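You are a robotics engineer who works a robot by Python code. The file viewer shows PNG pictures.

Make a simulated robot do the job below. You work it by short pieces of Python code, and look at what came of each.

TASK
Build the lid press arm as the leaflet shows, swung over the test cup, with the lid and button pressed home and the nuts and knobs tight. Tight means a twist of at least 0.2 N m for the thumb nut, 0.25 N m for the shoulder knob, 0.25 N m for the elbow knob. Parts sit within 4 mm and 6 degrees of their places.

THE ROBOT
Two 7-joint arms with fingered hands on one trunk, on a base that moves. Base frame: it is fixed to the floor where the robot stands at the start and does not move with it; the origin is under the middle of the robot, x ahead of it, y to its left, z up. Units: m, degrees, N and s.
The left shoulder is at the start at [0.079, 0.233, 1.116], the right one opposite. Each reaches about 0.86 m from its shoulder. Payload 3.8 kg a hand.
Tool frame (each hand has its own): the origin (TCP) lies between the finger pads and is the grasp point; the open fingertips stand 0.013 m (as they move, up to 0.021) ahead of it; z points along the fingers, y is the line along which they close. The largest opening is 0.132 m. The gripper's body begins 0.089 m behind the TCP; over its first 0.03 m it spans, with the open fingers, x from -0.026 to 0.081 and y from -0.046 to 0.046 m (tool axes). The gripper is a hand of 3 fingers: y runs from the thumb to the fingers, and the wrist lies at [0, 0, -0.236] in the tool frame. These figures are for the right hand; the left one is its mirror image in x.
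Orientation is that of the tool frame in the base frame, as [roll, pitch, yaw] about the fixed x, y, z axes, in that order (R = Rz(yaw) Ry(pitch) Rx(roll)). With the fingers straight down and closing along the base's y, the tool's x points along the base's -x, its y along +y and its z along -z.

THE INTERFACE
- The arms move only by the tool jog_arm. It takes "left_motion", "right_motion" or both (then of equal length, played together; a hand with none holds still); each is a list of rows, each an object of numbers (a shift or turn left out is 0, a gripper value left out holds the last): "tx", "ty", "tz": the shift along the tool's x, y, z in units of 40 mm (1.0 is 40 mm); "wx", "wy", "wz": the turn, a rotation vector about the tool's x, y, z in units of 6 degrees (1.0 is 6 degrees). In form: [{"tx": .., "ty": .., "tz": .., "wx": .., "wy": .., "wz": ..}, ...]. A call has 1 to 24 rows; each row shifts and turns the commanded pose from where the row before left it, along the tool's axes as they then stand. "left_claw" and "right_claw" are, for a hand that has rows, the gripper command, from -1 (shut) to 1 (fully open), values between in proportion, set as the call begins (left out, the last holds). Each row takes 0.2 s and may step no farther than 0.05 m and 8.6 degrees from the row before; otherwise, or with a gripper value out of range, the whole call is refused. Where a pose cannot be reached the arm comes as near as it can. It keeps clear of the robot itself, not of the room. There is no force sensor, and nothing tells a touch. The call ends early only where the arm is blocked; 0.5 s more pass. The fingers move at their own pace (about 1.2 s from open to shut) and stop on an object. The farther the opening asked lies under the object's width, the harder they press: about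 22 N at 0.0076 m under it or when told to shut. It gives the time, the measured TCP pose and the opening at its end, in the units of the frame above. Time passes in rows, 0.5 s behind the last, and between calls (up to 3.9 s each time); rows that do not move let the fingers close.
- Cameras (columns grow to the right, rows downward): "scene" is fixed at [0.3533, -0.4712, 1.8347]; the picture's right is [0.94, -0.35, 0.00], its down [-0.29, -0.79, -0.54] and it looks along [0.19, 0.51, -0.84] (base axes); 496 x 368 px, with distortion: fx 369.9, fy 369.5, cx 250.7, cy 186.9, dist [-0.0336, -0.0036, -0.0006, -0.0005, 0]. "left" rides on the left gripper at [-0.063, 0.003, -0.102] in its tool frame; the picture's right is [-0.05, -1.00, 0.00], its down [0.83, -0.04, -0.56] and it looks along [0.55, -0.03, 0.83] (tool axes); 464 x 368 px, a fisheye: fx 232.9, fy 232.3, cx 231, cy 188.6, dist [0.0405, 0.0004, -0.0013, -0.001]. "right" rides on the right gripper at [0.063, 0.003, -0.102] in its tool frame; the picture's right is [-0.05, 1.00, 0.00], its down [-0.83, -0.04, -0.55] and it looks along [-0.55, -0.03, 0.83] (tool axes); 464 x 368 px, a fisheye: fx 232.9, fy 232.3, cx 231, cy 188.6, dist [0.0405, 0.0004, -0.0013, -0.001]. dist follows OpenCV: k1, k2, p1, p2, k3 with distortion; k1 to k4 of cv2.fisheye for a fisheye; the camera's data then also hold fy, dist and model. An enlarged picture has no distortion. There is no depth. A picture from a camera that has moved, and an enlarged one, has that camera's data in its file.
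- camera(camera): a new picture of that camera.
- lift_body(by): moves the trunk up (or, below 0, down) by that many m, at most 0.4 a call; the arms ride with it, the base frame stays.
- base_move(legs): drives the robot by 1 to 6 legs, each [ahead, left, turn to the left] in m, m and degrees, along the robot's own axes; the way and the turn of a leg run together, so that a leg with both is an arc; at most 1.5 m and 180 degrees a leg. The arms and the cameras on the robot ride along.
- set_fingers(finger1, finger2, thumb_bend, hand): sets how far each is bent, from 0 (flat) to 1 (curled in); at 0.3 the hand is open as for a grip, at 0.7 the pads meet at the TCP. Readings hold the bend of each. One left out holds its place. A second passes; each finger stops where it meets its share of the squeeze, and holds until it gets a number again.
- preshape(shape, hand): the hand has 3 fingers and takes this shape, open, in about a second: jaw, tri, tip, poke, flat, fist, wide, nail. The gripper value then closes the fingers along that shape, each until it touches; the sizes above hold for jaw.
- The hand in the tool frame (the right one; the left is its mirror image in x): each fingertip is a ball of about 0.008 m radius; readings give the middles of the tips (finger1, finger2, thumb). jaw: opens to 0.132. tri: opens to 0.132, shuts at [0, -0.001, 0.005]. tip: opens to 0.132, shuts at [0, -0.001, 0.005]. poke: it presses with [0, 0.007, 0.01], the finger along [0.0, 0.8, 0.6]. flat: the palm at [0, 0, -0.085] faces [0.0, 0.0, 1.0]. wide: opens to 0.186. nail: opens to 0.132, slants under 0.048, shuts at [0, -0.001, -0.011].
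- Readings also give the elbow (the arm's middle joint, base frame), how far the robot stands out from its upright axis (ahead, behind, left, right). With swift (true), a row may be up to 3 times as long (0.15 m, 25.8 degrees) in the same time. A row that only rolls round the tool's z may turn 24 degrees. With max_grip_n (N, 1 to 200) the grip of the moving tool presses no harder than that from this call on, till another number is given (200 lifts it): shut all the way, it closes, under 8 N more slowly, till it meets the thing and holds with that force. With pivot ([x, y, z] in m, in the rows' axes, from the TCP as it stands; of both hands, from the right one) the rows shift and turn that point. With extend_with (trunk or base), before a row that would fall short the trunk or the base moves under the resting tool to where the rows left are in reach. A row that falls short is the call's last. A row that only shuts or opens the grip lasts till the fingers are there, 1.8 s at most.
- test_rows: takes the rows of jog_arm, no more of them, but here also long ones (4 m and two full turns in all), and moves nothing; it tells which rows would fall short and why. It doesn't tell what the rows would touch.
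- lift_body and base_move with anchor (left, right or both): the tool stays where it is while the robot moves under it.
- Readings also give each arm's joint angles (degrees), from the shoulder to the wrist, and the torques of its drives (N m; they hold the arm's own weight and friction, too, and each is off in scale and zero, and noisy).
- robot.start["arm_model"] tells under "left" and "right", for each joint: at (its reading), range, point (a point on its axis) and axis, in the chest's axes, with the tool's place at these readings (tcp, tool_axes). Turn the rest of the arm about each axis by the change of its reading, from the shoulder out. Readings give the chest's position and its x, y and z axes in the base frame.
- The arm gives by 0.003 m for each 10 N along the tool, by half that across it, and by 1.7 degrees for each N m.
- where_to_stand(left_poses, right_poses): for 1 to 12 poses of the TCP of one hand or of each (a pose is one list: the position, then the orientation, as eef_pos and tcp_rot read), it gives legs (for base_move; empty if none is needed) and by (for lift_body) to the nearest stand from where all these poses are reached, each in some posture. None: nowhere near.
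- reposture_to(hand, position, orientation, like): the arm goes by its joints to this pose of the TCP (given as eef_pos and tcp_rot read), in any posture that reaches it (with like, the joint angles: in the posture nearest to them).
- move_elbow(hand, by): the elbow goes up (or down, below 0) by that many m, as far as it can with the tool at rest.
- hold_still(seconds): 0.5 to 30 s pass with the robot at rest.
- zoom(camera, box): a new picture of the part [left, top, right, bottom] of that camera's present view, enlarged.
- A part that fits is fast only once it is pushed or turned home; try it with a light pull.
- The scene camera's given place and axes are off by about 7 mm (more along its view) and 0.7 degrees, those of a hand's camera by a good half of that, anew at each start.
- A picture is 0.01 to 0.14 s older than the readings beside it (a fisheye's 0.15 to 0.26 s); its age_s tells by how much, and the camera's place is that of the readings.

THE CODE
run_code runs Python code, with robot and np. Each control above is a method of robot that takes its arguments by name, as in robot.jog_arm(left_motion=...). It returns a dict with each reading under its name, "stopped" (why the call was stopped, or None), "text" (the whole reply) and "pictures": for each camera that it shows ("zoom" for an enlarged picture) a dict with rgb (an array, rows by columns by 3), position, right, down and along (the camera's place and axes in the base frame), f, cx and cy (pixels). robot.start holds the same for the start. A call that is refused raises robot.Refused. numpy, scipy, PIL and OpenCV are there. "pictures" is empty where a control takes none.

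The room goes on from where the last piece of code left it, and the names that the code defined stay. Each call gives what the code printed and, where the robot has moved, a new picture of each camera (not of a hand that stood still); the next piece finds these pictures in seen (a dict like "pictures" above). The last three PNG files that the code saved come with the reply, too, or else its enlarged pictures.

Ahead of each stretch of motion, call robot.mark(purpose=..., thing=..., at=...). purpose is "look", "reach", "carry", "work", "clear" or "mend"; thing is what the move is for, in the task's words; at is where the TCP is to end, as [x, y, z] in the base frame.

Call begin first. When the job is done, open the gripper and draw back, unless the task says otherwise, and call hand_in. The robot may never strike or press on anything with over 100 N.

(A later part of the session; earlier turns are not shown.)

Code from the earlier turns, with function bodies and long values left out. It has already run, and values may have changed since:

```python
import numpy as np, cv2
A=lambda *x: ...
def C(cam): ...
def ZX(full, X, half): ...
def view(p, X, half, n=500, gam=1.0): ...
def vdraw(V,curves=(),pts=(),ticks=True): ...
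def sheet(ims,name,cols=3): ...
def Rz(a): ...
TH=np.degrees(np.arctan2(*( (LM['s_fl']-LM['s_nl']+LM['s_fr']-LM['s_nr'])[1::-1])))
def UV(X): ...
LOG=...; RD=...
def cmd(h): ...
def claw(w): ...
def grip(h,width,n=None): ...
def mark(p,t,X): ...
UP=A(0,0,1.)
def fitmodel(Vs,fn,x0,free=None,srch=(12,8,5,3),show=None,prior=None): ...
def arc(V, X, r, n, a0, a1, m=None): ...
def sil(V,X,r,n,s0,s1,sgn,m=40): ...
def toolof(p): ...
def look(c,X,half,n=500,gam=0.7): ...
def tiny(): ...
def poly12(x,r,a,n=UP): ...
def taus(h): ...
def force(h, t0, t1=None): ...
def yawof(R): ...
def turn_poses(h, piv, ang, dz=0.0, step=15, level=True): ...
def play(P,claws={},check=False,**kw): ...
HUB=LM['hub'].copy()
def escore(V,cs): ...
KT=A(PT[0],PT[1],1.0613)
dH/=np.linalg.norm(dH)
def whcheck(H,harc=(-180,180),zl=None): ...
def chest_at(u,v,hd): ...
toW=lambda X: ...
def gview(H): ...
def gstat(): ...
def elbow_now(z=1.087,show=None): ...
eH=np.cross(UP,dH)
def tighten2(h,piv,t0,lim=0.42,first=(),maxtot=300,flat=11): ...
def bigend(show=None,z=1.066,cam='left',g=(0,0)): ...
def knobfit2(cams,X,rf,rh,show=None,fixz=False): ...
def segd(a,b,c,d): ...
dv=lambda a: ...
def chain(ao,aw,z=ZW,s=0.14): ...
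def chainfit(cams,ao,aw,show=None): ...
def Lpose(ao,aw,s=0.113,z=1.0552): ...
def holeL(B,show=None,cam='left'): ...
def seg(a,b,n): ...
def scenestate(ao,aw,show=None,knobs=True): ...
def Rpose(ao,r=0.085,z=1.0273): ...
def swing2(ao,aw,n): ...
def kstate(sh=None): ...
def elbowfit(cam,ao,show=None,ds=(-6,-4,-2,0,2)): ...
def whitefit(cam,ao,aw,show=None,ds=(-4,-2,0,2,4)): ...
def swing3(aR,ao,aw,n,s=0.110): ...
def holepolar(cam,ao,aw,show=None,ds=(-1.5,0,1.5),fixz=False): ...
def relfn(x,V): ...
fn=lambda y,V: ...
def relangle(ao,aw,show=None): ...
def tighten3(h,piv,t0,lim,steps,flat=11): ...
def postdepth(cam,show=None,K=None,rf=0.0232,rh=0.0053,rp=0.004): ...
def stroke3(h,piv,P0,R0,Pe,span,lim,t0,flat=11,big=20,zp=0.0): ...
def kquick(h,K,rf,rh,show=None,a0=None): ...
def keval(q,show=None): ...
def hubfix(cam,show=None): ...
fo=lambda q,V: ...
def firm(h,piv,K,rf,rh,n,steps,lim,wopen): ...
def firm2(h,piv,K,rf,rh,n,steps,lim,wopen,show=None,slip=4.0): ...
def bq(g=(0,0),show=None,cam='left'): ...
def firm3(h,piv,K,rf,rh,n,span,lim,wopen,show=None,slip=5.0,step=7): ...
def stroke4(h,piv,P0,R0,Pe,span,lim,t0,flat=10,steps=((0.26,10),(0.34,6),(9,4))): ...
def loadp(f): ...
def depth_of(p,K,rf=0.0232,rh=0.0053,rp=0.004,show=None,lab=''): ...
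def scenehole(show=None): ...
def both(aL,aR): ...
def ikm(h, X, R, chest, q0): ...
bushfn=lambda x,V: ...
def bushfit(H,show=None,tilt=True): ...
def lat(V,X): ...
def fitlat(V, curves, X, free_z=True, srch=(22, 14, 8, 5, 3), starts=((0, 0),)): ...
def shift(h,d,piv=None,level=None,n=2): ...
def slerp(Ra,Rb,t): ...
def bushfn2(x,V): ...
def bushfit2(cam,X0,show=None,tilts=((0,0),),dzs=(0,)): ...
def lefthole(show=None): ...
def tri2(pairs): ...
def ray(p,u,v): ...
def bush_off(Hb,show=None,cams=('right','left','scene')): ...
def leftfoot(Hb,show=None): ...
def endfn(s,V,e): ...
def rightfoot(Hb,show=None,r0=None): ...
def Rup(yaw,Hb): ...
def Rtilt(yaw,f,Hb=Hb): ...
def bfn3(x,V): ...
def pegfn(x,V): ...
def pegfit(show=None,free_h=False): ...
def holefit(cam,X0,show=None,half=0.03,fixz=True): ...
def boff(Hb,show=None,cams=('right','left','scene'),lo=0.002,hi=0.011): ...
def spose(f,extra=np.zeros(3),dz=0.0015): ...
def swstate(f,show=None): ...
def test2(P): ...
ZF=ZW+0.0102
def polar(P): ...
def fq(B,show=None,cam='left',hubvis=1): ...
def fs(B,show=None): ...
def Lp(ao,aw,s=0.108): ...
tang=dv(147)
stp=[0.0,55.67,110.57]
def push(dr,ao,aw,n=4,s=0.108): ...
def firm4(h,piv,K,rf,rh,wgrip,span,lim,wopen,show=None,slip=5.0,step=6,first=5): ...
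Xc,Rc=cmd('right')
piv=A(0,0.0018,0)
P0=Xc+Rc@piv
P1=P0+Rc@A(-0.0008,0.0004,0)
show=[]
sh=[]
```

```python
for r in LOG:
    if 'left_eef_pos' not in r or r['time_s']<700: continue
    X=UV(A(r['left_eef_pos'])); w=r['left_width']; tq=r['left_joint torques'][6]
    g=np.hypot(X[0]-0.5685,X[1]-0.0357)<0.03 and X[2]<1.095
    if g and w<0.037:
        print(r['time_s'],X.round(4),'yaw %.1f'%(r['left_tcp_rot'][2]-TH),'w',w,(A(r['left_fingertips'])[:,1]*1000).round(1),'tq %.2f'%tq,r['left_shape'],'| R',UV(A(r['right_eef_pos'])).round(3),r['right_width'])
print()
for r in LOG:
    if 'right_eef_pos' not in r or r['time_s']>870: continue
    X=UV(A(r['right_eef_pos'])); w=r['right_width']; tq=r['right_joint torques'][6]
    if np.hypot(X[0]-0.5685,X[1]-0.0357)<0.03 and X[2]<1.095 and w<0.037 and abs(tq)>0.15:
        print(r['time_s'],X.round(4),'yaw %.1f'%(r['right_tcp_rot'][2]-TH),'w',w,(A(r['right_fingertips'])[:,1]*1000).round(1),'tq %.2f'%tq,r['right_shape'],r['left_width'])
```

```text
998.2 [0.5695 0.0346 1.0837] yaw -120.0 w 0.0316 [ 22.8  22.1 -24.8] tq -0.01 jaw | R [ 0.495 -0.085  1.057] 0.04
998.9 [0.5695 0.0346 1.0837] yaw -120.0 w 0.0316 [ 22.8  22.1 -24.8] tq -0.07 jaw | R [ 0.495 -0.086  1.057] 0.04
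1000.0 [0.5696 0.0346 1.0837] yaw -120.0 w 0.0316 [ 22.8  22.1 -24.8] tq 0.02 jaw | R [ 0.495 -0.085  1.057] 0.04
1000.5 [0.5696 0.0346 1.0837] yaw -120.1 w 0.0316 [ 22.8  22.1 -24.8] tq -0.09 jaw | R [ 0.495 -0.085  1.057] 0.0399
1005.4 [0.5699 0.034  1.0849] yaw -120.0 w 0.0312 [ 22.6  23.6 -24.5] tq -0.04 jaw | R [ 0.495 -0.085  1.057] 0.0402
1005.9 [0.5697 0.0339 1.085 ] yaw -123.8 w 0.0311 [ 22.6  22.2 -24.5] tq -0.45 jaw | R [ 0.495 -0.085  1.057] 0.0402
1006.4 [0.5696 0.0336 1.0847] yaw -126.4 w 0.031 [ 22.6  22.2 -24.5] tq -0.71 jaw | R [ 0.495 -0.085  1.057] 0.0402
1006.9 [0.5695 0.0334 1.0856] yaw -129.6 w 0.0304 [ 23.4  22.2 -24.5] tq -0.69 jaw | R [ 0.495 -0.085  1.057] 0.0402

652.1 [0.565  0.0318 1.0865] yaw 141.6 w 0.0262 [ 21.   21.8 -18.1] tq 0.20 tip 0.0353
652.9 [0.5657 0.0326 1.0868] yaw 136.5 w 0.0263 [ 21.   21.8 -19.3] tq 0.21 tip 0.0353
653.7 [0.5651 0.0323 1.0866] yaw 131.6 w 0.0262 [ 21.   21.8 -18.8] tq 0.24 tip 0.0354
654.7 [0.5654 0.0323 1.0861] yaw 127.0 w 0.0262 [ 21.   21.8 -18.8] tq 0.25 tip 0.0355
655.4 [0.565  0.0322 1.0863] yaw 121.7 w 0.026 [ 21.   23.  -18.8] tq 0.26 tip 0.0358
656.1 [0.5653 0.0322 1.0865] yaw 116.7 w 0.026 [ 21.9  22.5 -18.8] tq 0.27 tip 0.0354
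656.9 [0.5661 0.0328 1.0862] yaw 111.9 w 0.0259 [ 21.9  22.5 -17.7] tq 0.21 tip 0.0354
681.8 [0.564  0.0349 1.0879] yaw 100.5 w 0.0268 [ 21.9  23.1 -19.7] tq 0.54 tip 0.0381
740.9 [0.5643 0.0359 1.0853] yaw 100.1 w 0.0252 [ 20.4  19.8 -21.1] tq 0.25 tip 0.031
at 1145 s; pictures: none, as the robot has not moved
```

```python
Xc,Rc=cmd('right'); piv=A(0,0.0018,0); P0=Xc+Rc@piv; P1=P0+tang*0.0005
mark('mend','green elbow knob and white arm',Xc)
play({'right':[(P0+(P1-P0)*b-Rz(9.5*b)@Rc@piv,Rz(9.5*b)@Rc) for b in (0.55,1)]})
tR=taus('right'); tL=taus('left')
grip('right',0.0,28); print(RD['right_width'],RD['right_fingertips'])
play({'left':[Lp(57.9,126.0),Lp(57.9,125.45)]}); stp[2]=125.45
print('t',RD['time_s'],'R',force('right',tR),RD['right_width'],'L',force('left',tL),(A(RD['left_fingertips'])[:,1]*1000).round(1))
show=[]; Hm,an=keval(kquick('right',chain(57.4,0,1.0853,0),0.0194,0.0043),show); ob,bt,herr=fq(chain(57.4,127.2),show)
sheet(show,'a.png'); tiny()
```

```text
0.0316 [[0.0118, 0.0223, 0.0055], [-0.0127, 0.0253, 0.0061], [-0.0001, -0.0266, 0.0035]]
t 1147.2 R (array([ 0.5, -2.7,  0.6]), -0.06) 0.0271 L (array([-2. , -0.1,  0.5]), 0.03) [ 29.6  27.9 -29.5]
   knob angle to hand -0.3, to table 13.4, med 0.45 [-0.3  1.9 -3.9]
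   left: bushing - hub along 0.19 across 4.69 | orange 57.81 white 128.48 | in tool [-19.4   4.2 -27.5] dz 0.6 med 0.51
at 1150 s; pictures: scene, right, a.png
```

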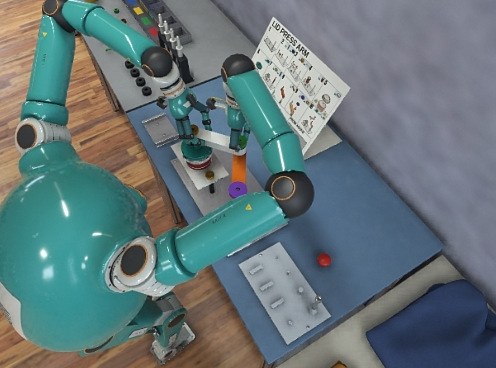

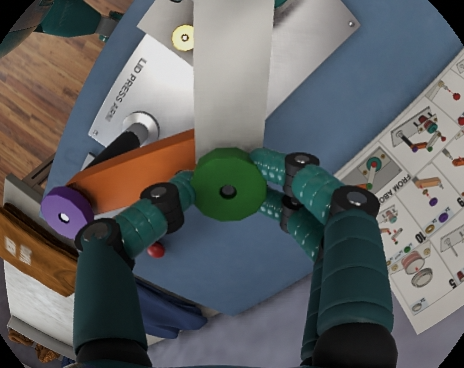

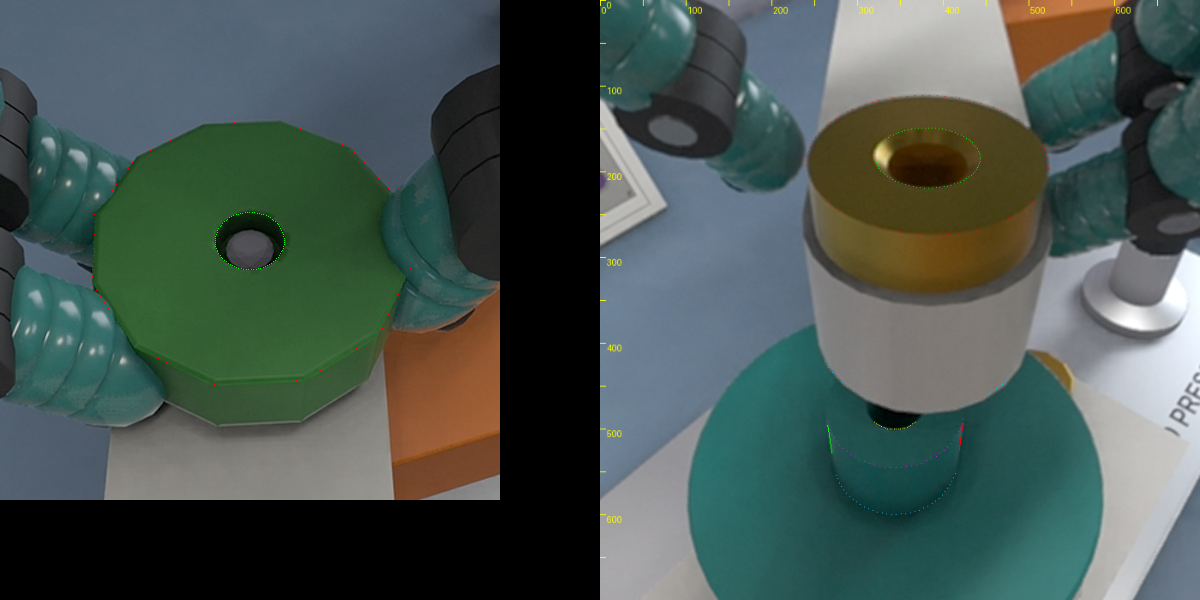

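```python
mark('work','green elbow knob',cmd('right')[0])
piv=A(0,0.0018,0.005); K=chain(57.7,0,1.0853,0); show=[]; best=0; tot=0
for a in (4,4,4,3,3,3):
    play({'right':turn_poses('right',piv,a,step=8)}); tot+=a; tq=taus('right')[6]
    print('t',RD['time_s'],'turned',tot,'twist %.2f'%tq,force('right',tR)[0],'w',RD['right_width'],(A(RD['right_fingertips'])[:,1]*1000).round(1),'| L',force('left',tL)[0],(A(RD['left_fingertips'])[:,1]*1000).round(1))
    Hm,an=keval(kquick('right',K,0.0194,0.0043),show)
    if tq>0.48 or tq<best-0.15 or an>7.5 or Hm[2]>-0.001: break
    best=max(best,tq)
play({'right':[cmd('right')]*3},{'right':claw(0.046)})
Hm,an=keval(kquick('right',K,0.0194,0.0043),show); sh=[]; ob,bt,herr=fq(chain(57.6,127.2),sh); os_=fs(chain(57.6,127.2))
sheet([show[-2],show[-1],sh[0]],'a.png'); tiny()
```

```text
t 1150.6 turned 4 twist 0.06 [-0.3 -1.4  0.8] w 0.0256 [ 18.6  18.5 -20.9] | L [-0.2 -0.1 -0.1] [ 27.3  27.9 -29.5]
   knob angle to hand 3.3, to table 13.1, med 0.49 [-0.5  1.5 -3.5]
t 1151.1 turned 8 twist 0.28 [ 0.1 -0.8 -0.3] w 0.0256 [ 18.6  18.5 -20.9] | L [-0.3 -0.2 -0.1] [ 27.3  27.9 -29.5]
   knob angle to hand 6.0, to table 12.3, med 0.61 [-1.4  1.6 -2.8]
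t 1151.8 turned 12 twist 0.38 [-0.4 -0.6  0.1] w 0.0255 [ 18.6  20.3 -20.9] | L [-0.3 -0.3 -0.4] [ 27.3  27.9 -29.5]
   knob angle to hand 10.3, to table 13.1, med 0.63 [-2.3  1.9 -2.5]
   knob angle to hand 11.3, to table 13.2, med 0.44 [-0.7  1.5 -4.7]
   left: bushing - hub along 0.06 across 3.49 | orange 57.74 white 128.01 | in tool [-19.3   3.4 -27.4] dz 0.8 med 0.49
   scene: bushing - hub along 0.46 across 3.61 | orange 57.91 white 128.00 med 0.79
at 1153 s; pictures: scene, right, a.png
```

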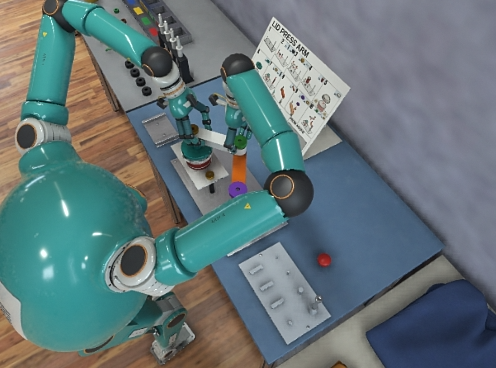

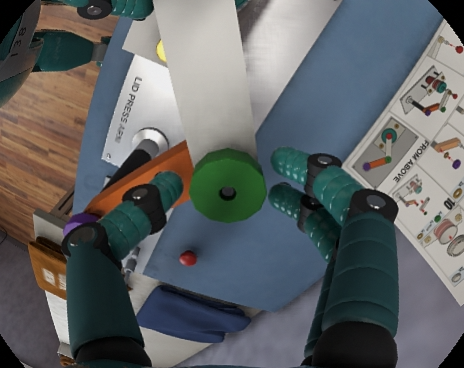

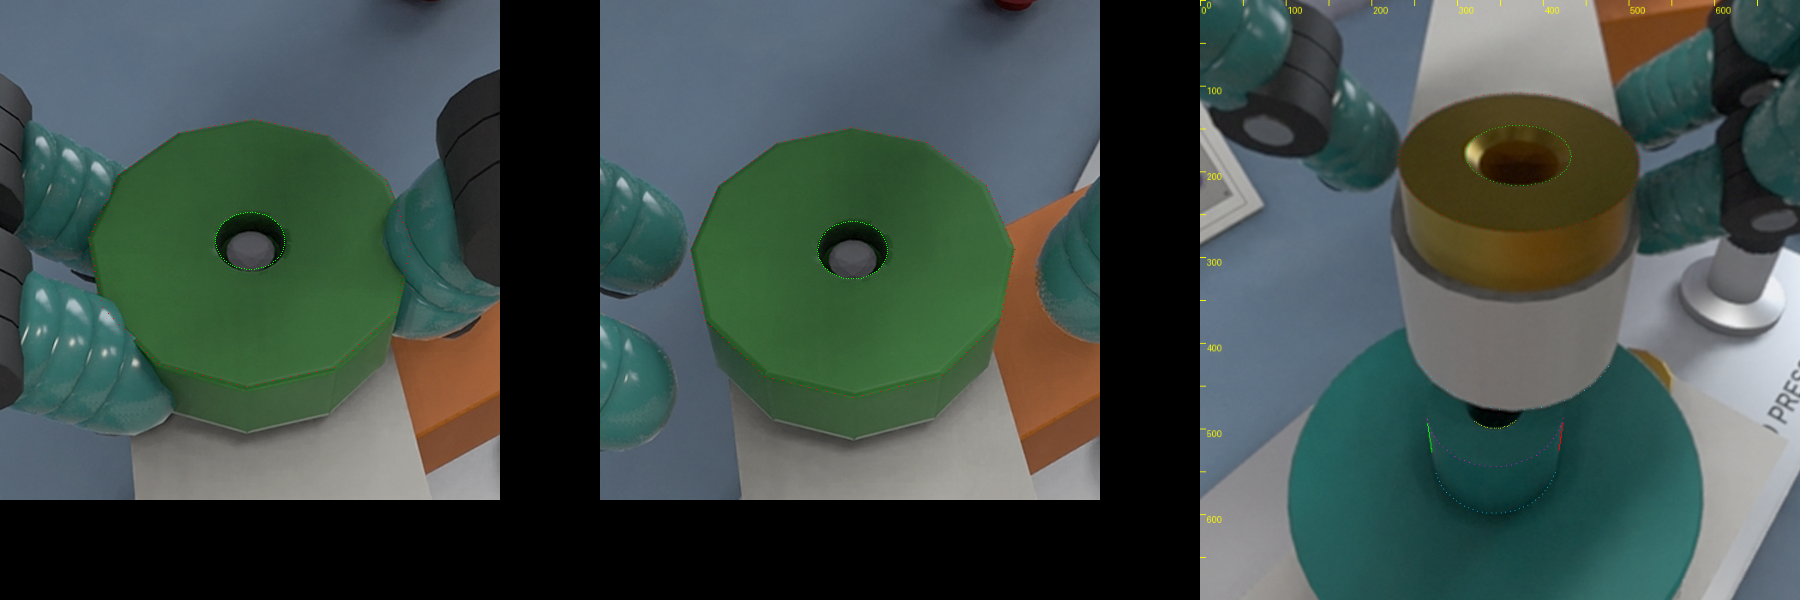

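```python
Xc,Rc=cmd('right'); piv=A(0,0.0018,0); P0=Xc+Rc@piv
mark('mend','white arm',Lp(57.9,124.2)[0])
play({'right':[(P0-Rz(13*b)@Rc@piv,Rz(13*b)@Rc) for b in (0.55,1)]})
tR=taus('right'); tL=taus('left')
play({'right':[cmd('right')]*3,'left':[cmd('left'),Lp(57.9,124.9),Lp(57.9,124.3)]},{'right':claw(0.0315)},max_grip_n=40); stp[2]=124.3
print('t',RD['time_s'],'R',force('right',tR),RD['right_width'],'L',force('left',tL),(A(RD['left_fingertips'])[:,1]*1000).round(1))
show=[]; Hm,an=keval(kquick('right',chain(57.7,0,1.0853,0),0.0194,0.0043),show); ob,bt,herr=fq(chain(57.7,127.2),show)
sheet(show,'a.png'); tiny()
```

```text
t 1155.7 R (array([ 0.8, -1.6,  1.7]), -0.18) 0.0305 L (array([-1.6, -0.8, -1.6]), 0.03) [ 29.   27.9 -29.5]
   knob angle to hand -0.0, to table 14.3, med 0.40 [ 0.5  1.3 -3.3]
   left: bushing - hub along 0.27 across 2.87 | orange 57.82 white 127.73 | in tool [-19.9   5.7 -27.8] dz 0.4 med 0.53
at 1158 s; pictures: scene, right, a.png
```

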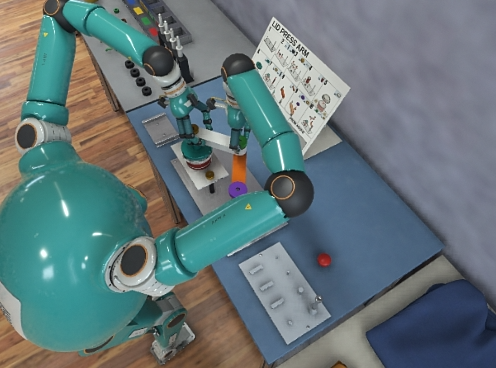

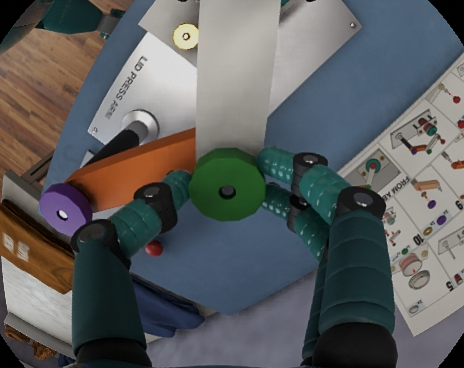

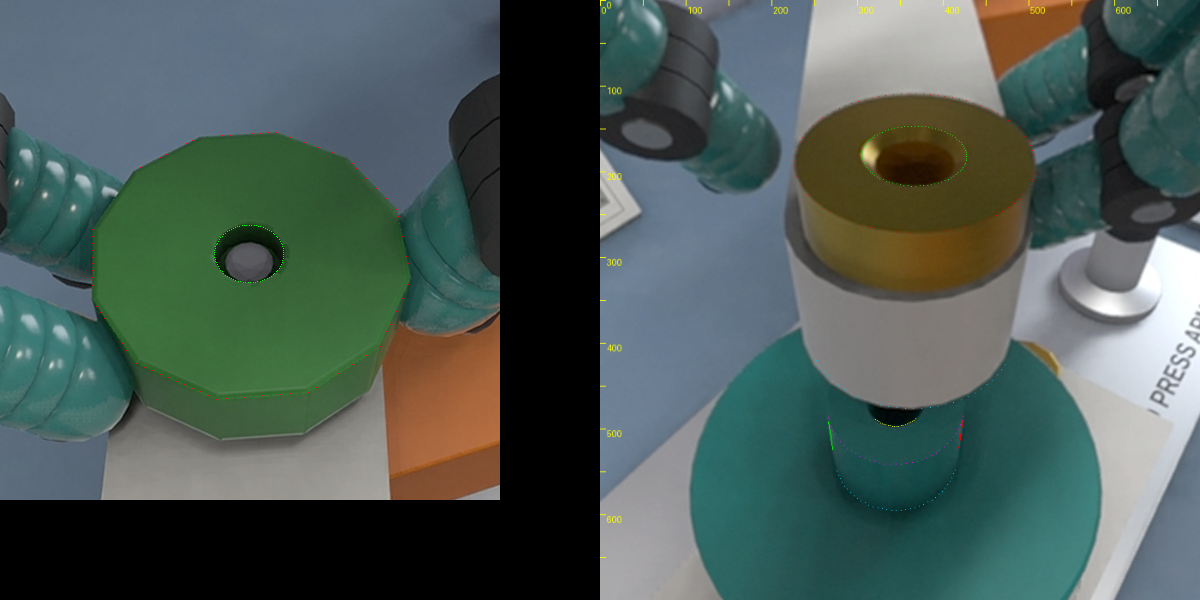

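```python
def fq1(B,hub,show=None):
    # quick version: one start, no scene picture
    B=A(B[0],B[1],ZF); V=look('left',(B+HUB)/2+UP*0.002,0.05,n=700)
    def fn(x,V):
        b=A(x[0],x[1],ZF+x[4]); y=A(x[2],x[3],HUB[2]+x[4])
        return [arc(V,b,0.016,UP,-180,180),arc(V,b,0.007,UP,-180,180),arc(V,b-UP*0.0342,0.0179,UP,-60,60),arc(V,y,0.014,UP,-75,75),sil(V,y,0.014,UP,0.003,0.014,1),sil(V,y,0.014,UP,0.003,0.014,-1),arc(V,y-UP*0.02,0.014,UP,-70,70)]
    rs=[fitmodel([V],fn,[*(B+hub+eH*de)[:2],*(HUB+hub)[:2],hub[2]],srch=(22,14,8,5,3)) for de in (-0.002,0.001)]
    x,m=max(rs,key=lambda r:escore(V,fn(r[0],V)))
    ob=A(x[0]-x[2],x[1]-x[3],0); T,R=toolof(V['src']); bt=R.T@(A(x[0],x[1],ZF+x[4])-T)
    if show is not None: show.append(cv2.resize(vdraw(V,fn(x,V)),(600,600)))
    print('   along %.2f across %.2f in cage %.1f med %.2f'%(ob@dH*1000,ob@eH*1000,bt[1]*1000,m)); return ob
show=[]; ob=fq1(HUB+ob,herr,show); aw_=124.3
for i in range(5):
    if ob@eH<0.0008: break
    aw_-=0.55 if ob@eH>0.0016 else 0.35
    play({'left':[Lp(57.9,aw_)]})
    print('t',RD['time_s'],aw_,'R',force('right',tR),RD['right_width'],'L',force('left',tL))
    ob=fq1(HUB+ob,herr,show)
play({'left':[Lp(57.9,aw_+0.8),Lp(57.9,126.0)]},{'left':claw(0.05)}); stp[2]=126.0
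ob,bt,herr=fq(HUB+ob,show); os_=fs(HUB+ob); Hm,an=keval(kquick('right',chain(57.7,0,1.0853,0),0.0194,0.0043),show); print(taus('right')[6],RD['right_width'])
sheet(show[-2:],'a.png'); tiny()
```

```text
along 0.60 across 1.72 in cage 4.6 med 0.53
t 1164.9 123.75 R (array([ 0.3, -1. , -1. ]), -0.02) 0.0309 L (array([-0.1, -0.7, -1.1]), 0.1)
   along 0.33 across 0.64 in cage 5.5 med 0.66
   left: bushing - hub along 0.56 across 0.29 | orange 57.94 white 126.63 | in tool [-20.6   0.1 -27.7] dz -0.1 med 0.51
   scene: bushing - hub along 0.71 across 0.63 | orange 58.00 white 126.75 med 0.51
   knob angle to hand -1.0, to table 13.8, med 0.33 [-0.2  0.9 -4. ]
0.0 0.0293
at 1168 s; pictures: scene, left, a.png
```

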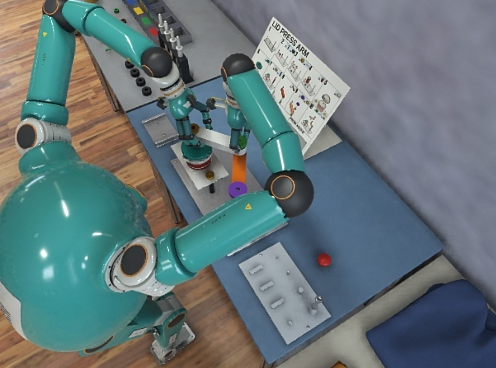

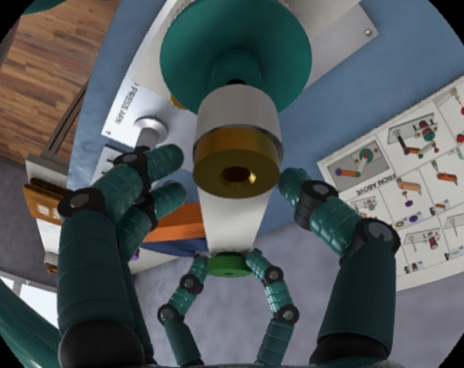

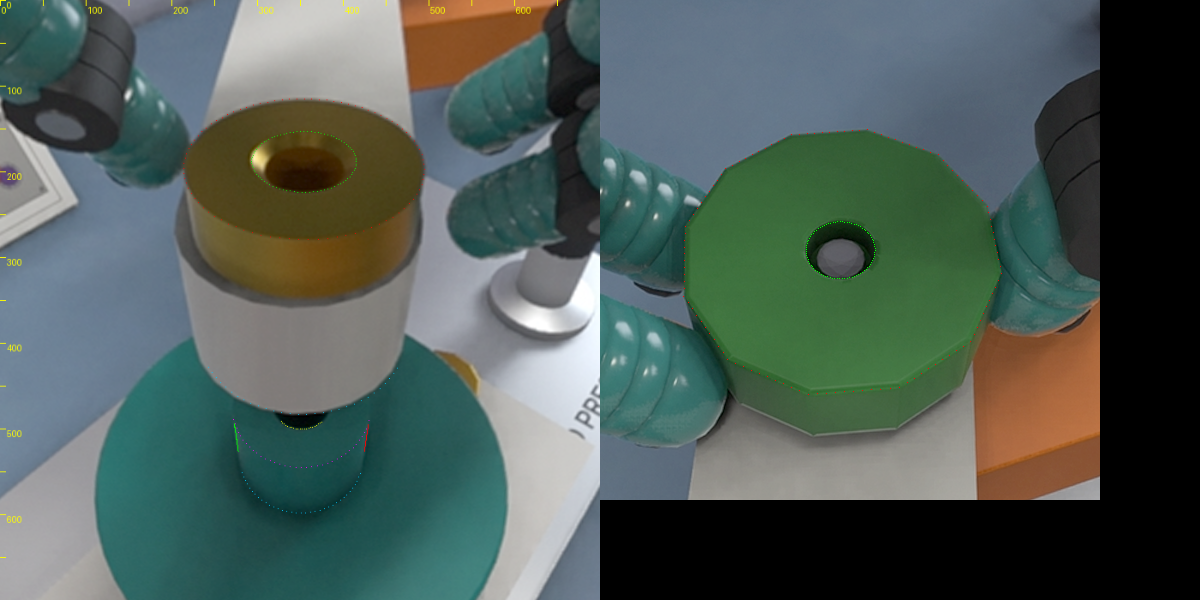

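```python
mark('work','green elbow knob',cmd('right')[0])
piv=A(0,0.0015,0.005); K=chain(57.9,0,1.0853,0); show=[]; best=0; tot=0
grip('right',0.0,36); tR=taus('right'); print(RD['time_s'],RD['right_width'],RD['right_fingertips'],tR[6])
for a in (4,2.5,2.5,2.5,2.5,2.5,2.5):
    play({'right':turn_poses('right',piv,a,step=8)}); tot+=a; tq=taus('right')[6]
    print('t',RD['time_s'],'turned',tot,'twist %.2f'%tq,force('right',tR)[0],'w',RD['right_width'],(A(RD['right_fingertips'])[:,1]*1000).round(1))
    Hm,an=keval(kquick('right',K,0.0194,0.0043),show)
    if tq>0.5 or tq<best-0.12 or an>6.5 or Hm[2]>-0.001: break
    best=max(best,tq)
play({'right':turn_poses('right',piv,-2.5)})
play({'right':[cmd('right')]*3},{'right':claw(0.05)})
Hm,an=keval(kquick('right',K,0.0194,0.0043),show); sh=[]; ob,bt,herr=fq(HUB,sh); os_=fs(HUB)
sheet([show[-2],show[-1],sh[0]],'a.png'); tiny()
```

```text
1168.8 0.027 [[0.0117, 0.0192, 0.0042], [-0.0122, 0.0187, 0.0053], [0.0002, -0.0213, 0.0027]] 0.0
t 1169.3 turned 4 twist 0.22 [ 0.9  0.7 -1.1] w 0.0265 [ 19.2  18.7 -21.3]
   knob angle to hand 1.2, to table 12.6, med 0.64 [-1.   1.5 -2.9]
t 1169.8 turned 6.5 twist 0.34 [ 1.3  1.2 -1. ] w 0.0265 [ 19.2  18.7 -21.3]
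   knob angle to hand 4.7, to table 13.8, med 0.52 [-1.4  1.4 -2.6]
t 1170.5 turned 9.0 twist 0.36 [ 1.   2.1 -1.2] w 0.0265 [ 17.6  20.1 -21.3]
   knob angle to hand 7.2, to table 13.6, med 0.67 [-1.9  1.7 -2.6]
   knob angle to hand 6.0, to table 14.5, med 0.44 [-0.7  1.8 -4. ]
   left: bushing - hub along 0.19 across 0.66 | orange 57.77 white 126.84 | in tool [-19.7  -0.3 -27.8] dz 0.2 med 0.49
   scene: bushing - hub along 0.65 across 0.78 | orange 57.97 white 126.82 med 0.57
at 1173 s; pictures: scene, right, a.png
```

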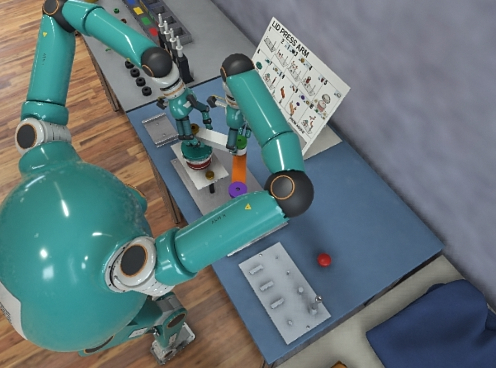

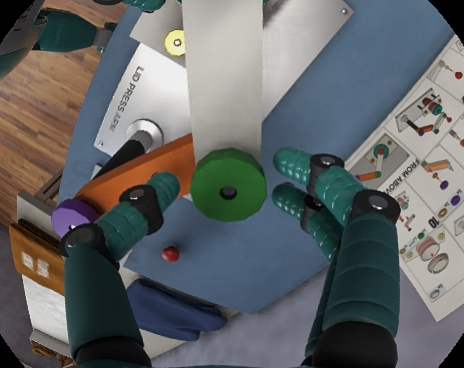

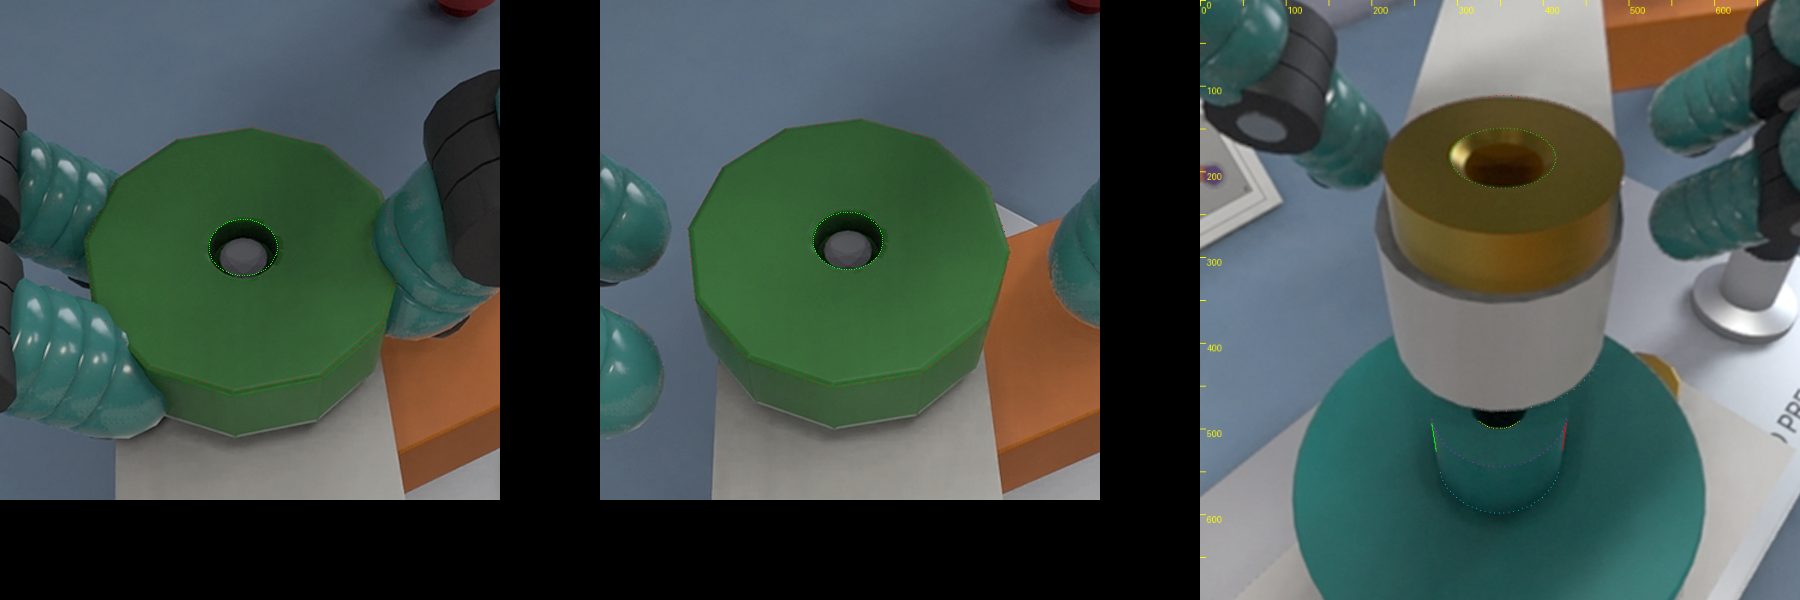

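```python
Xc,Rc=cmd('right'); piv=A(0,0.0018,0); P0=Xc+Rc@piv; P1=P0+Rc@A(-0.0003,0,0); dy=135-yawof(Rc)
mark('work','green elbow knob',Xc)
play({'right':[(P1-Rz(dy)@Rc@piv,Rz(dy)@Rc)]})
tL=taus('left'); tR=taus('right')
grip('right',0.0,26)
play({'left':[cmd('left')]},{'left':claw(0.034)},max_grip_n=40)
print(RD['time_s'],RD['right_width'],RD['left_width'],(A(RD['left_fingertips'])[:,1]*1000).round(1))
piv=A(0,0.0018,0.005); K=chain(57.9,0,1.0853,0); show=[]; best=0; tot=0; qs=[]
for a in (6,6,6,6,6):
    play({'right':turn_poses('right',piv,a,step=8)}); tot+=a; tq=taus('right')[6]
    print('t',RD['time_s'],'turned',tot,'twist %.2f'%tq,force('right',tR)[0],'w',RD['right_width'],(A(RD['right_fingertips'])[:,1]*1000).round(1),'| L',force('left',tL)[0],RD['left_width'],(A(RD['left_fingertips'])[:,1]*1000).round(1))
    Hm,an=keval(kquick('right',K,0.0194,0.0043),show)
    if tq>0.45 or an>9 or an<-6 or Hm[2]>-0.001: break
play({'left':[cmd('left')]},{'left':claw(0.048)})
play({'right':[cmd('right')]*3},{'right':claw(0.048)})
Hm,an=keval(kquick('right',K,0.0194,0.0043),show); sh=[]; ob,bt,herr=fq(HUB,sh); os_=fs(HUB)
Kp2,ap=knobfit2(['scene'],KT,0.0232,0.0053,None,fixz=True)
sheet([show[-2],show[-1],sh[0]],'a.png'); tiny()
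```

```text
1176.0 0.0276 0.0337 [ 23.7  24.2 -25. ]
t 1176.7 turned 6 twist 0.20 [ 0.8 -2.9  2.8] w 0.0276 [ 19.1  21.5 -19.4] | L [0.8 2.3 0.3] 0.033 [ 23.7  24.2 -27.8]
   knob angle to hand 2.5, to table 12.0, med 0.53 [-2.1  2.5 -0.9]
   knob angle to hand 1.6, to table 10.8, med 0.39 [-0.4  2.4 -4.3]
   left: bushing - hub along -0.34 across -0.52 | orange 57.54 white 126.45 | in tool [-19.3  -1.5 -27.5] dz 0.3 med 0.51
   scene: bushing - hub along 0.17 across -0.39 | orange 57.77 white 126.42 med 0.74
   knob top [ 0.4938 -0.0829  1.0613] angle to table 27.0 med 0.23
at 1181 s; pictures: scene, right, a.png
```

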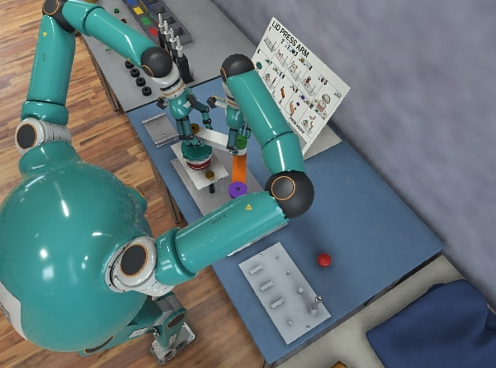

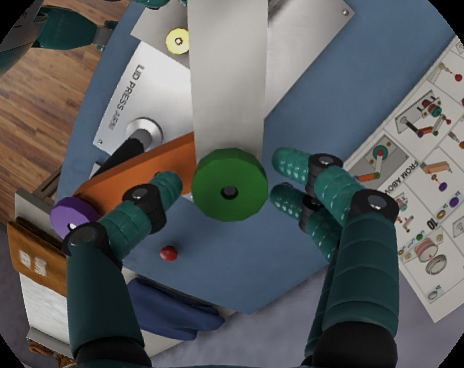

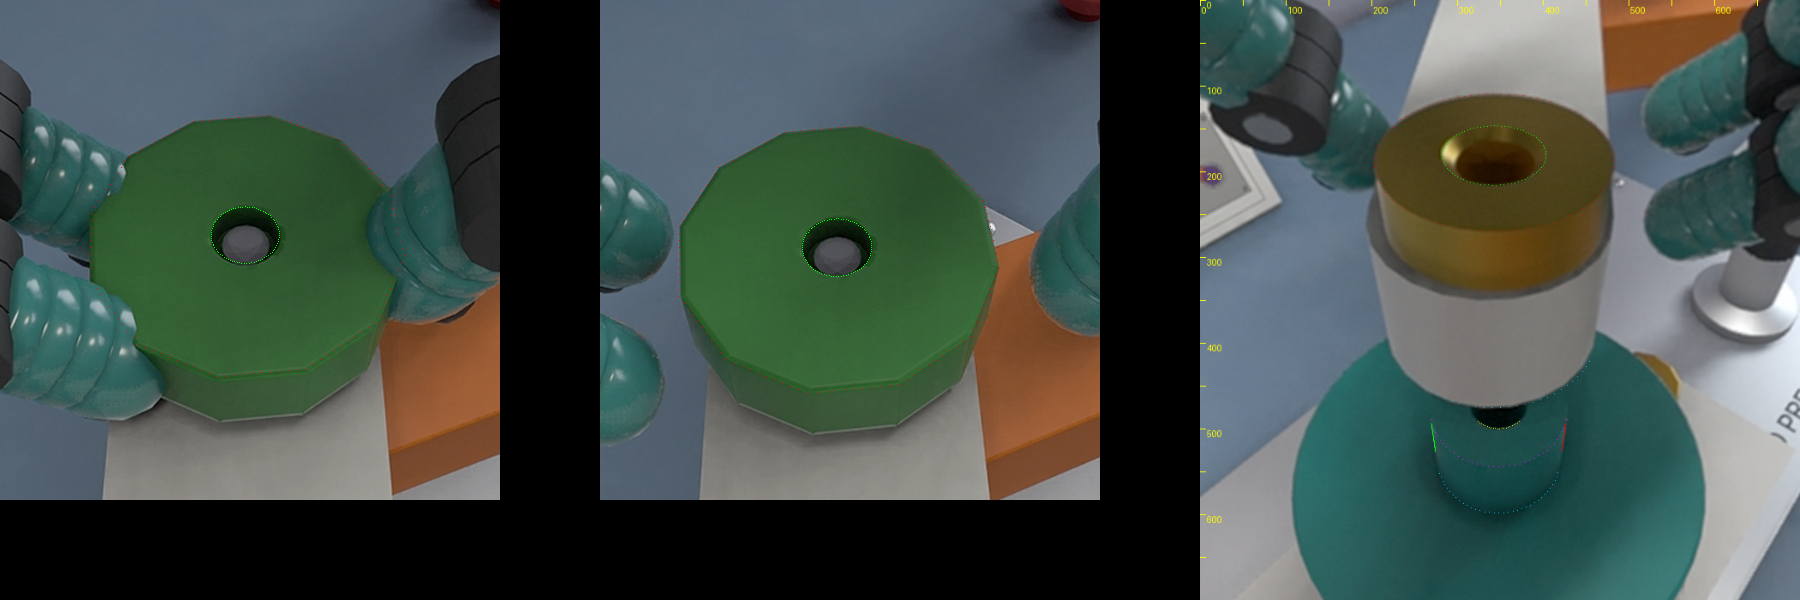

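```python
def gstroke(an,Hm,steps,n=22,lim=0.45,a0=-2.0):
    Xc,Rc=cmd('right'); piv=A(0,0.0018,0); P1=Xc+Rc@A(Hm[0]+0.0004,Hm[1],0)
    dy=(an-a0); 
    while yawof(Rc)+dy+30<137.5: dy+=30
    while yawof(Rc)+dy>137.5: dy-=30
    m=int(np.ceil(abs(dy)/8.0)) or 1; P0=Xc+Rc@piv
    play({'right':[(P0+(P1-P0)*b-Rz(dy*b)@Rc@piv,Rz(dy*b)@Rc) for b in np.linspace(0,1,m+1)[1:]]})
    tL=taus('left'); tR=taus('right')
    grip('right',0.0,n)
    play({'left':[cmd('left')]},{'left':claw(0.034)},max_grip_n=40)
    print(RD['time_s'],'yaw %.1f'%yawof(cmd('right')[1]),RD['right_width'],RD['left_width'])
    piv=A(0,0.0018,0.005); K=chain(57.75,0,1.0853,0); show=[]; tot=0
    for a in steps:
        if yawof(cmd('right')[1])-a<92: break
        play({'right':turn_poses('right',piv,a,step=8)}); tot+=a; tq=taus('right')[6]
        print('t',RD['time_s'],'turned',tot,'twist %.2f'%tq,force('right',tR)[0],'w',RD['right_width'],(A(RD['right_fingertips'])[:,1]*1000).round(1),'| L',force('left',tL)[0],RD['left_width'],(A(RD['left_fingertips'])[:,1]*1000).round(1))
        Hm,an=keval(kquick('right',K,0.0194,0.0043),show)
        if tq>lim or an>8 or an<-7 or Hm[2]>0.001: break
    play({'left':[cmd('left')]},{'left':claw(0.048)})
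    play({'right':[cmd('right')]*2},{'right':claw(0.048)})
    Hm,an=keval(kquick('right',K,0.0194,0.0043),show); sh=[]; ob,bt,herr=fq(HUB,sh); os_=fs(HUB)
    sheet([show[-2],show[-1],sh[0]],'a.png'); tiny(); return Hm,an
mark('work','green elbow knob',cmd('right')[0])
Hm,an=gstroke(an,Hm,(7,7,7,7,7))
```

```text
1184.6 yaw 132.6 0.0273 0.0344
t 1185.5 turned 7 twist 0.24 [-1.4 -5.  -0.9] w 0.0268 [ 19.   19.7 -20.7] | L [0.5 4.  1. ] 0.0345 [ 23.3  24.1 -27.3]
   knob angle to hand -7.5, to table 28.6, med 0.99 [  6.2   1.8 -10.3]
   knob angle to hand 2.4, to table 7.8, med 0.35 [-2.2  1.4 -4.1]
   left: bushing - hub along -2.63 across -2.23 | orange 56.54 white 126.10 | in tool [-17.4  -2.6 -26.3] dz 0.2 med 0.51
   scene: bushing - hub along -2.20 across -2.18 | orange 56.73 white 126.05 med 0.55
at 1190 s; pictures: scene, right, a.png
```

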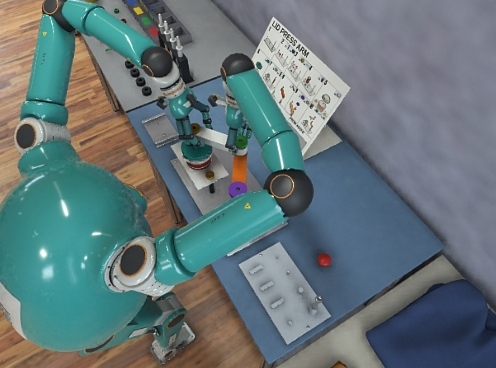

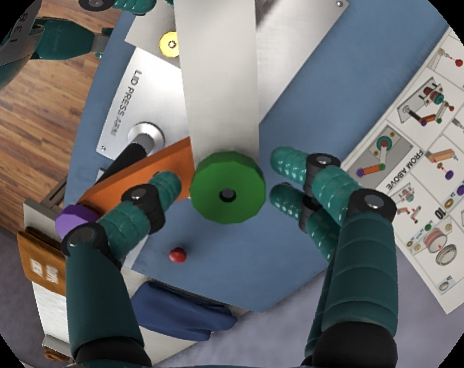

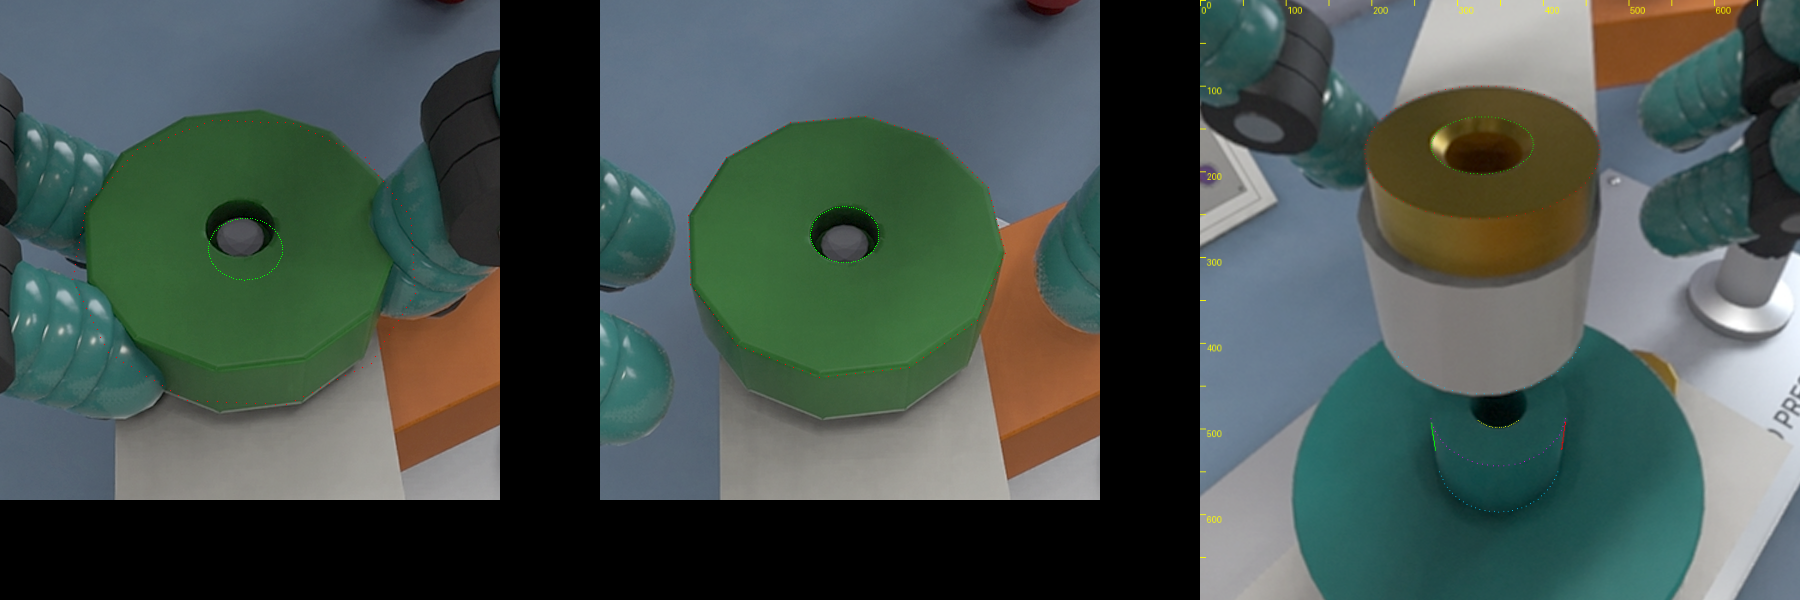

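```python
def kev2(h,rf,rh,show=None,H0=(0,0.0018,-0.004)):
    p=C(h); T,R=toolof(p); K=T+R@A(*H0); half=rf*1.6
    V=view(ZX(p,K,half*1.15),K,half,n=500,gam=0.7)
    fn=lambda x,V:[poly12(x[:3],rf,np.degrees(x[3]),UP),arc(V,x[:3],rh,UP,-180,180),arc(V,x[:3],rh,UP,-175,185)]
    x,m=max([fitmodel([V],fn,[*(K+R@A(dx,0,0)),np.radians(a)],srch=(14,8,5,3)) for dx in (-0.002,0,0.0015) for a in (0,10,20)],key=lambda r:escore(V,fn(r[0],V)))
    a=np.degrees(x[3]); yw=np.degrees(np.arctan2(R[1,0],R[0,0])); Hm=R.T@(x[:3]-T)
    if show is not None: show.append(vdraw(V,fn(x,V),ticks=False))
    print('   knob angle to hand %.1f, to table %.1f, med %.2f'%((a-yw+15)%30-15,(a-TH)%30,m),(Hm*1000).round(1)); return Hm,(a-yw+15)%30-15,m
Xc,Rc=cmd('right'); piv=A(0,0.0018,0); P1=Xc+Rc@A(0.0006,0.0006,0); dy=131.5-yawof(Rc)
mark('work','green elbow knob',Xc)
play({'right':[(P1-Rz(dy)@Rc@piv,Rz(dy)@Rc)],'left':[cmd('left')]},{'left':claw(0.044)})
tL=taus('left'); tR=taus('right')
grip('right',0.0,22); print(RD['time_s'],RD['right_width'])
piv=A(0,0.0018,0.005); show=[]; tot=0; stall=0
for i,a in enumerate((6,4,4,4,4,4,4,4)):
    P={'right':turn_poses('right',piv,a,step=8)}
    if i==0: P['left']=[Lp(57.9,126.6)]
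    if i==1: P['left']=[Lp(57.9,127.4)]
    if i==2: P['left']=[Lp(57.9,127.9)]
    play(P); tot+=a; tq=taus('right')[6]
    print('t',RD['time_s'],'turned',tot,'twist %.2f'%tq,force('right',tR)[0],'w',RD['right_width'],(A(RD['right_fingertips'])[:,1]*1000).round(1),'| L',force('left',tL)[0],(A(RD['left_fingertips'])[:,1]*1000).round(1))
    Hm,an,m=kev2('right',0.0194,0.0043,show)
    if tq>0.45 or (m<0.8 and (an>8.5 or Hm[2]>0.001)): break
sh=[]; ob=fq1(HUB,herr,sh)
play({'left':[Lp(57.9,126.8)]},{'left':claw(0.05)})
play({'right':[cmd('right')]*2},{'right':claw(0.048)})
Hm,an,m=kev2('right',0.0194,0.0043,show); sh=[]; ob,bt,herr=fq(HUB,sh); os_=fs(HUB)
sheet([show[-2],show[-1],sh[0]],'a.png'); tiny()
```

```text
1192.6 0.0287
t 1193.3 turned 6 twist 0.21 [-0.1 -1.1  0.8] w 0.0277 [ 19.6  20.5 -20.3] | L [0.3 0.2 0.4] [ 29.6  30.1 -31.9]
   knob angle to hand 4.9, to table 10.9, med 0.59 [-1.7  2.4 -3.9]
t 1194.0 turned 10 twist 0.19 [-2.   1.1 -0.3] w 0.0282 [ 17.7  21.3 -20.3] | L [-0.4 -0.1  0.8] [ 29.6  30.1 -31.9]
   knob angle to hand 8.4, to table 10.1, med 0.54 [-2.4  2.8 -3.9]
t 1195.4 turned 14 twist 0.03 [-1.1  3.8 -1.2] w 0.0263 [ 15.9  21.3 -19.6] | L [-0.6  0.1  1. ] [ 29.6  30.1 -31.9]
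   knob angle to hand -7.1, to table 20.2, med 0.85 [  4.8   3.4 -12.5]
t 1196.1 turned 18 twist -0.03 [-0.7  4.9  0.7] w 0.0241 [ 13.2  22.3 -18. ] | L [ 0.1 -0.4 -0.4] [ 29.6  30.1 -32.5]
   knob angle to hand -7.5, to table 16.0, med 0.73 [-4.2  1.8 -3. ]
t 1196.6 turned 22 twist 0.19 [0.5 5.5 0.1] w 0.0237 [ 13.8  23.4 -18. ] | L [-0.4 -0.3  0.2] [ 29.6  30.1 -32.5]
   knob angle to hand 7.1, to table 27.0, med 0.79 [-2.1  2.1 -7.1]
t 1197.3 turned 26 twist -0.01 [0.5 8.5 2.2] w 0.023 [ 12.   24.7 -17. ] | L [ 0.  -0.3 -0.4] [ 29.6  30.1 -32.5]
   knob angle to hand 5.3, to table 21.0, med 1.01 [ 3.1  2.  -8.2]
t 1197.9 turned 30 twist 0.12 [ 0.9 11.1  0.2] w 0.022 [  9.8  24.7 -14.6] | L [-0.1 -0.1  0.1] [ 29.6  30.1 -32.5]
   knob angle to hand -3.1, to table 8.7, med 0.87 [ 0.4  1.4 -7.7]
t 1198.5 turned 34 twist 0.27 [ 1.6 13.6 -1.6] w 0.0214 [  8.9  24.7 -14.6] | L [ 0.1 -0.6 -0.2] [ 29.6  30.1 -32.5]
   knob angle to hand -0.6, to table 7.5, med 0.93 [-1.8  1.2 -5.8]
   along -4.23 across -0.25 in cage -4.2 med 0.48
   knob angle to hand -2.0, to table 5.4, med 1.01 [ 4.7  1.7 -7.5]
   left: bushing - hub along -5.55 across 0.19 | orange 55.28 white 127.50 | in tool [-15.7  -2.6 -25.9] dz 0.4 med 0.50
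   scene: bushing - hub along -5.08 across 0.28 | orange 55.48 white 127.48 med 0.55
at 1201 s; pictures: scene, right, a.png
```

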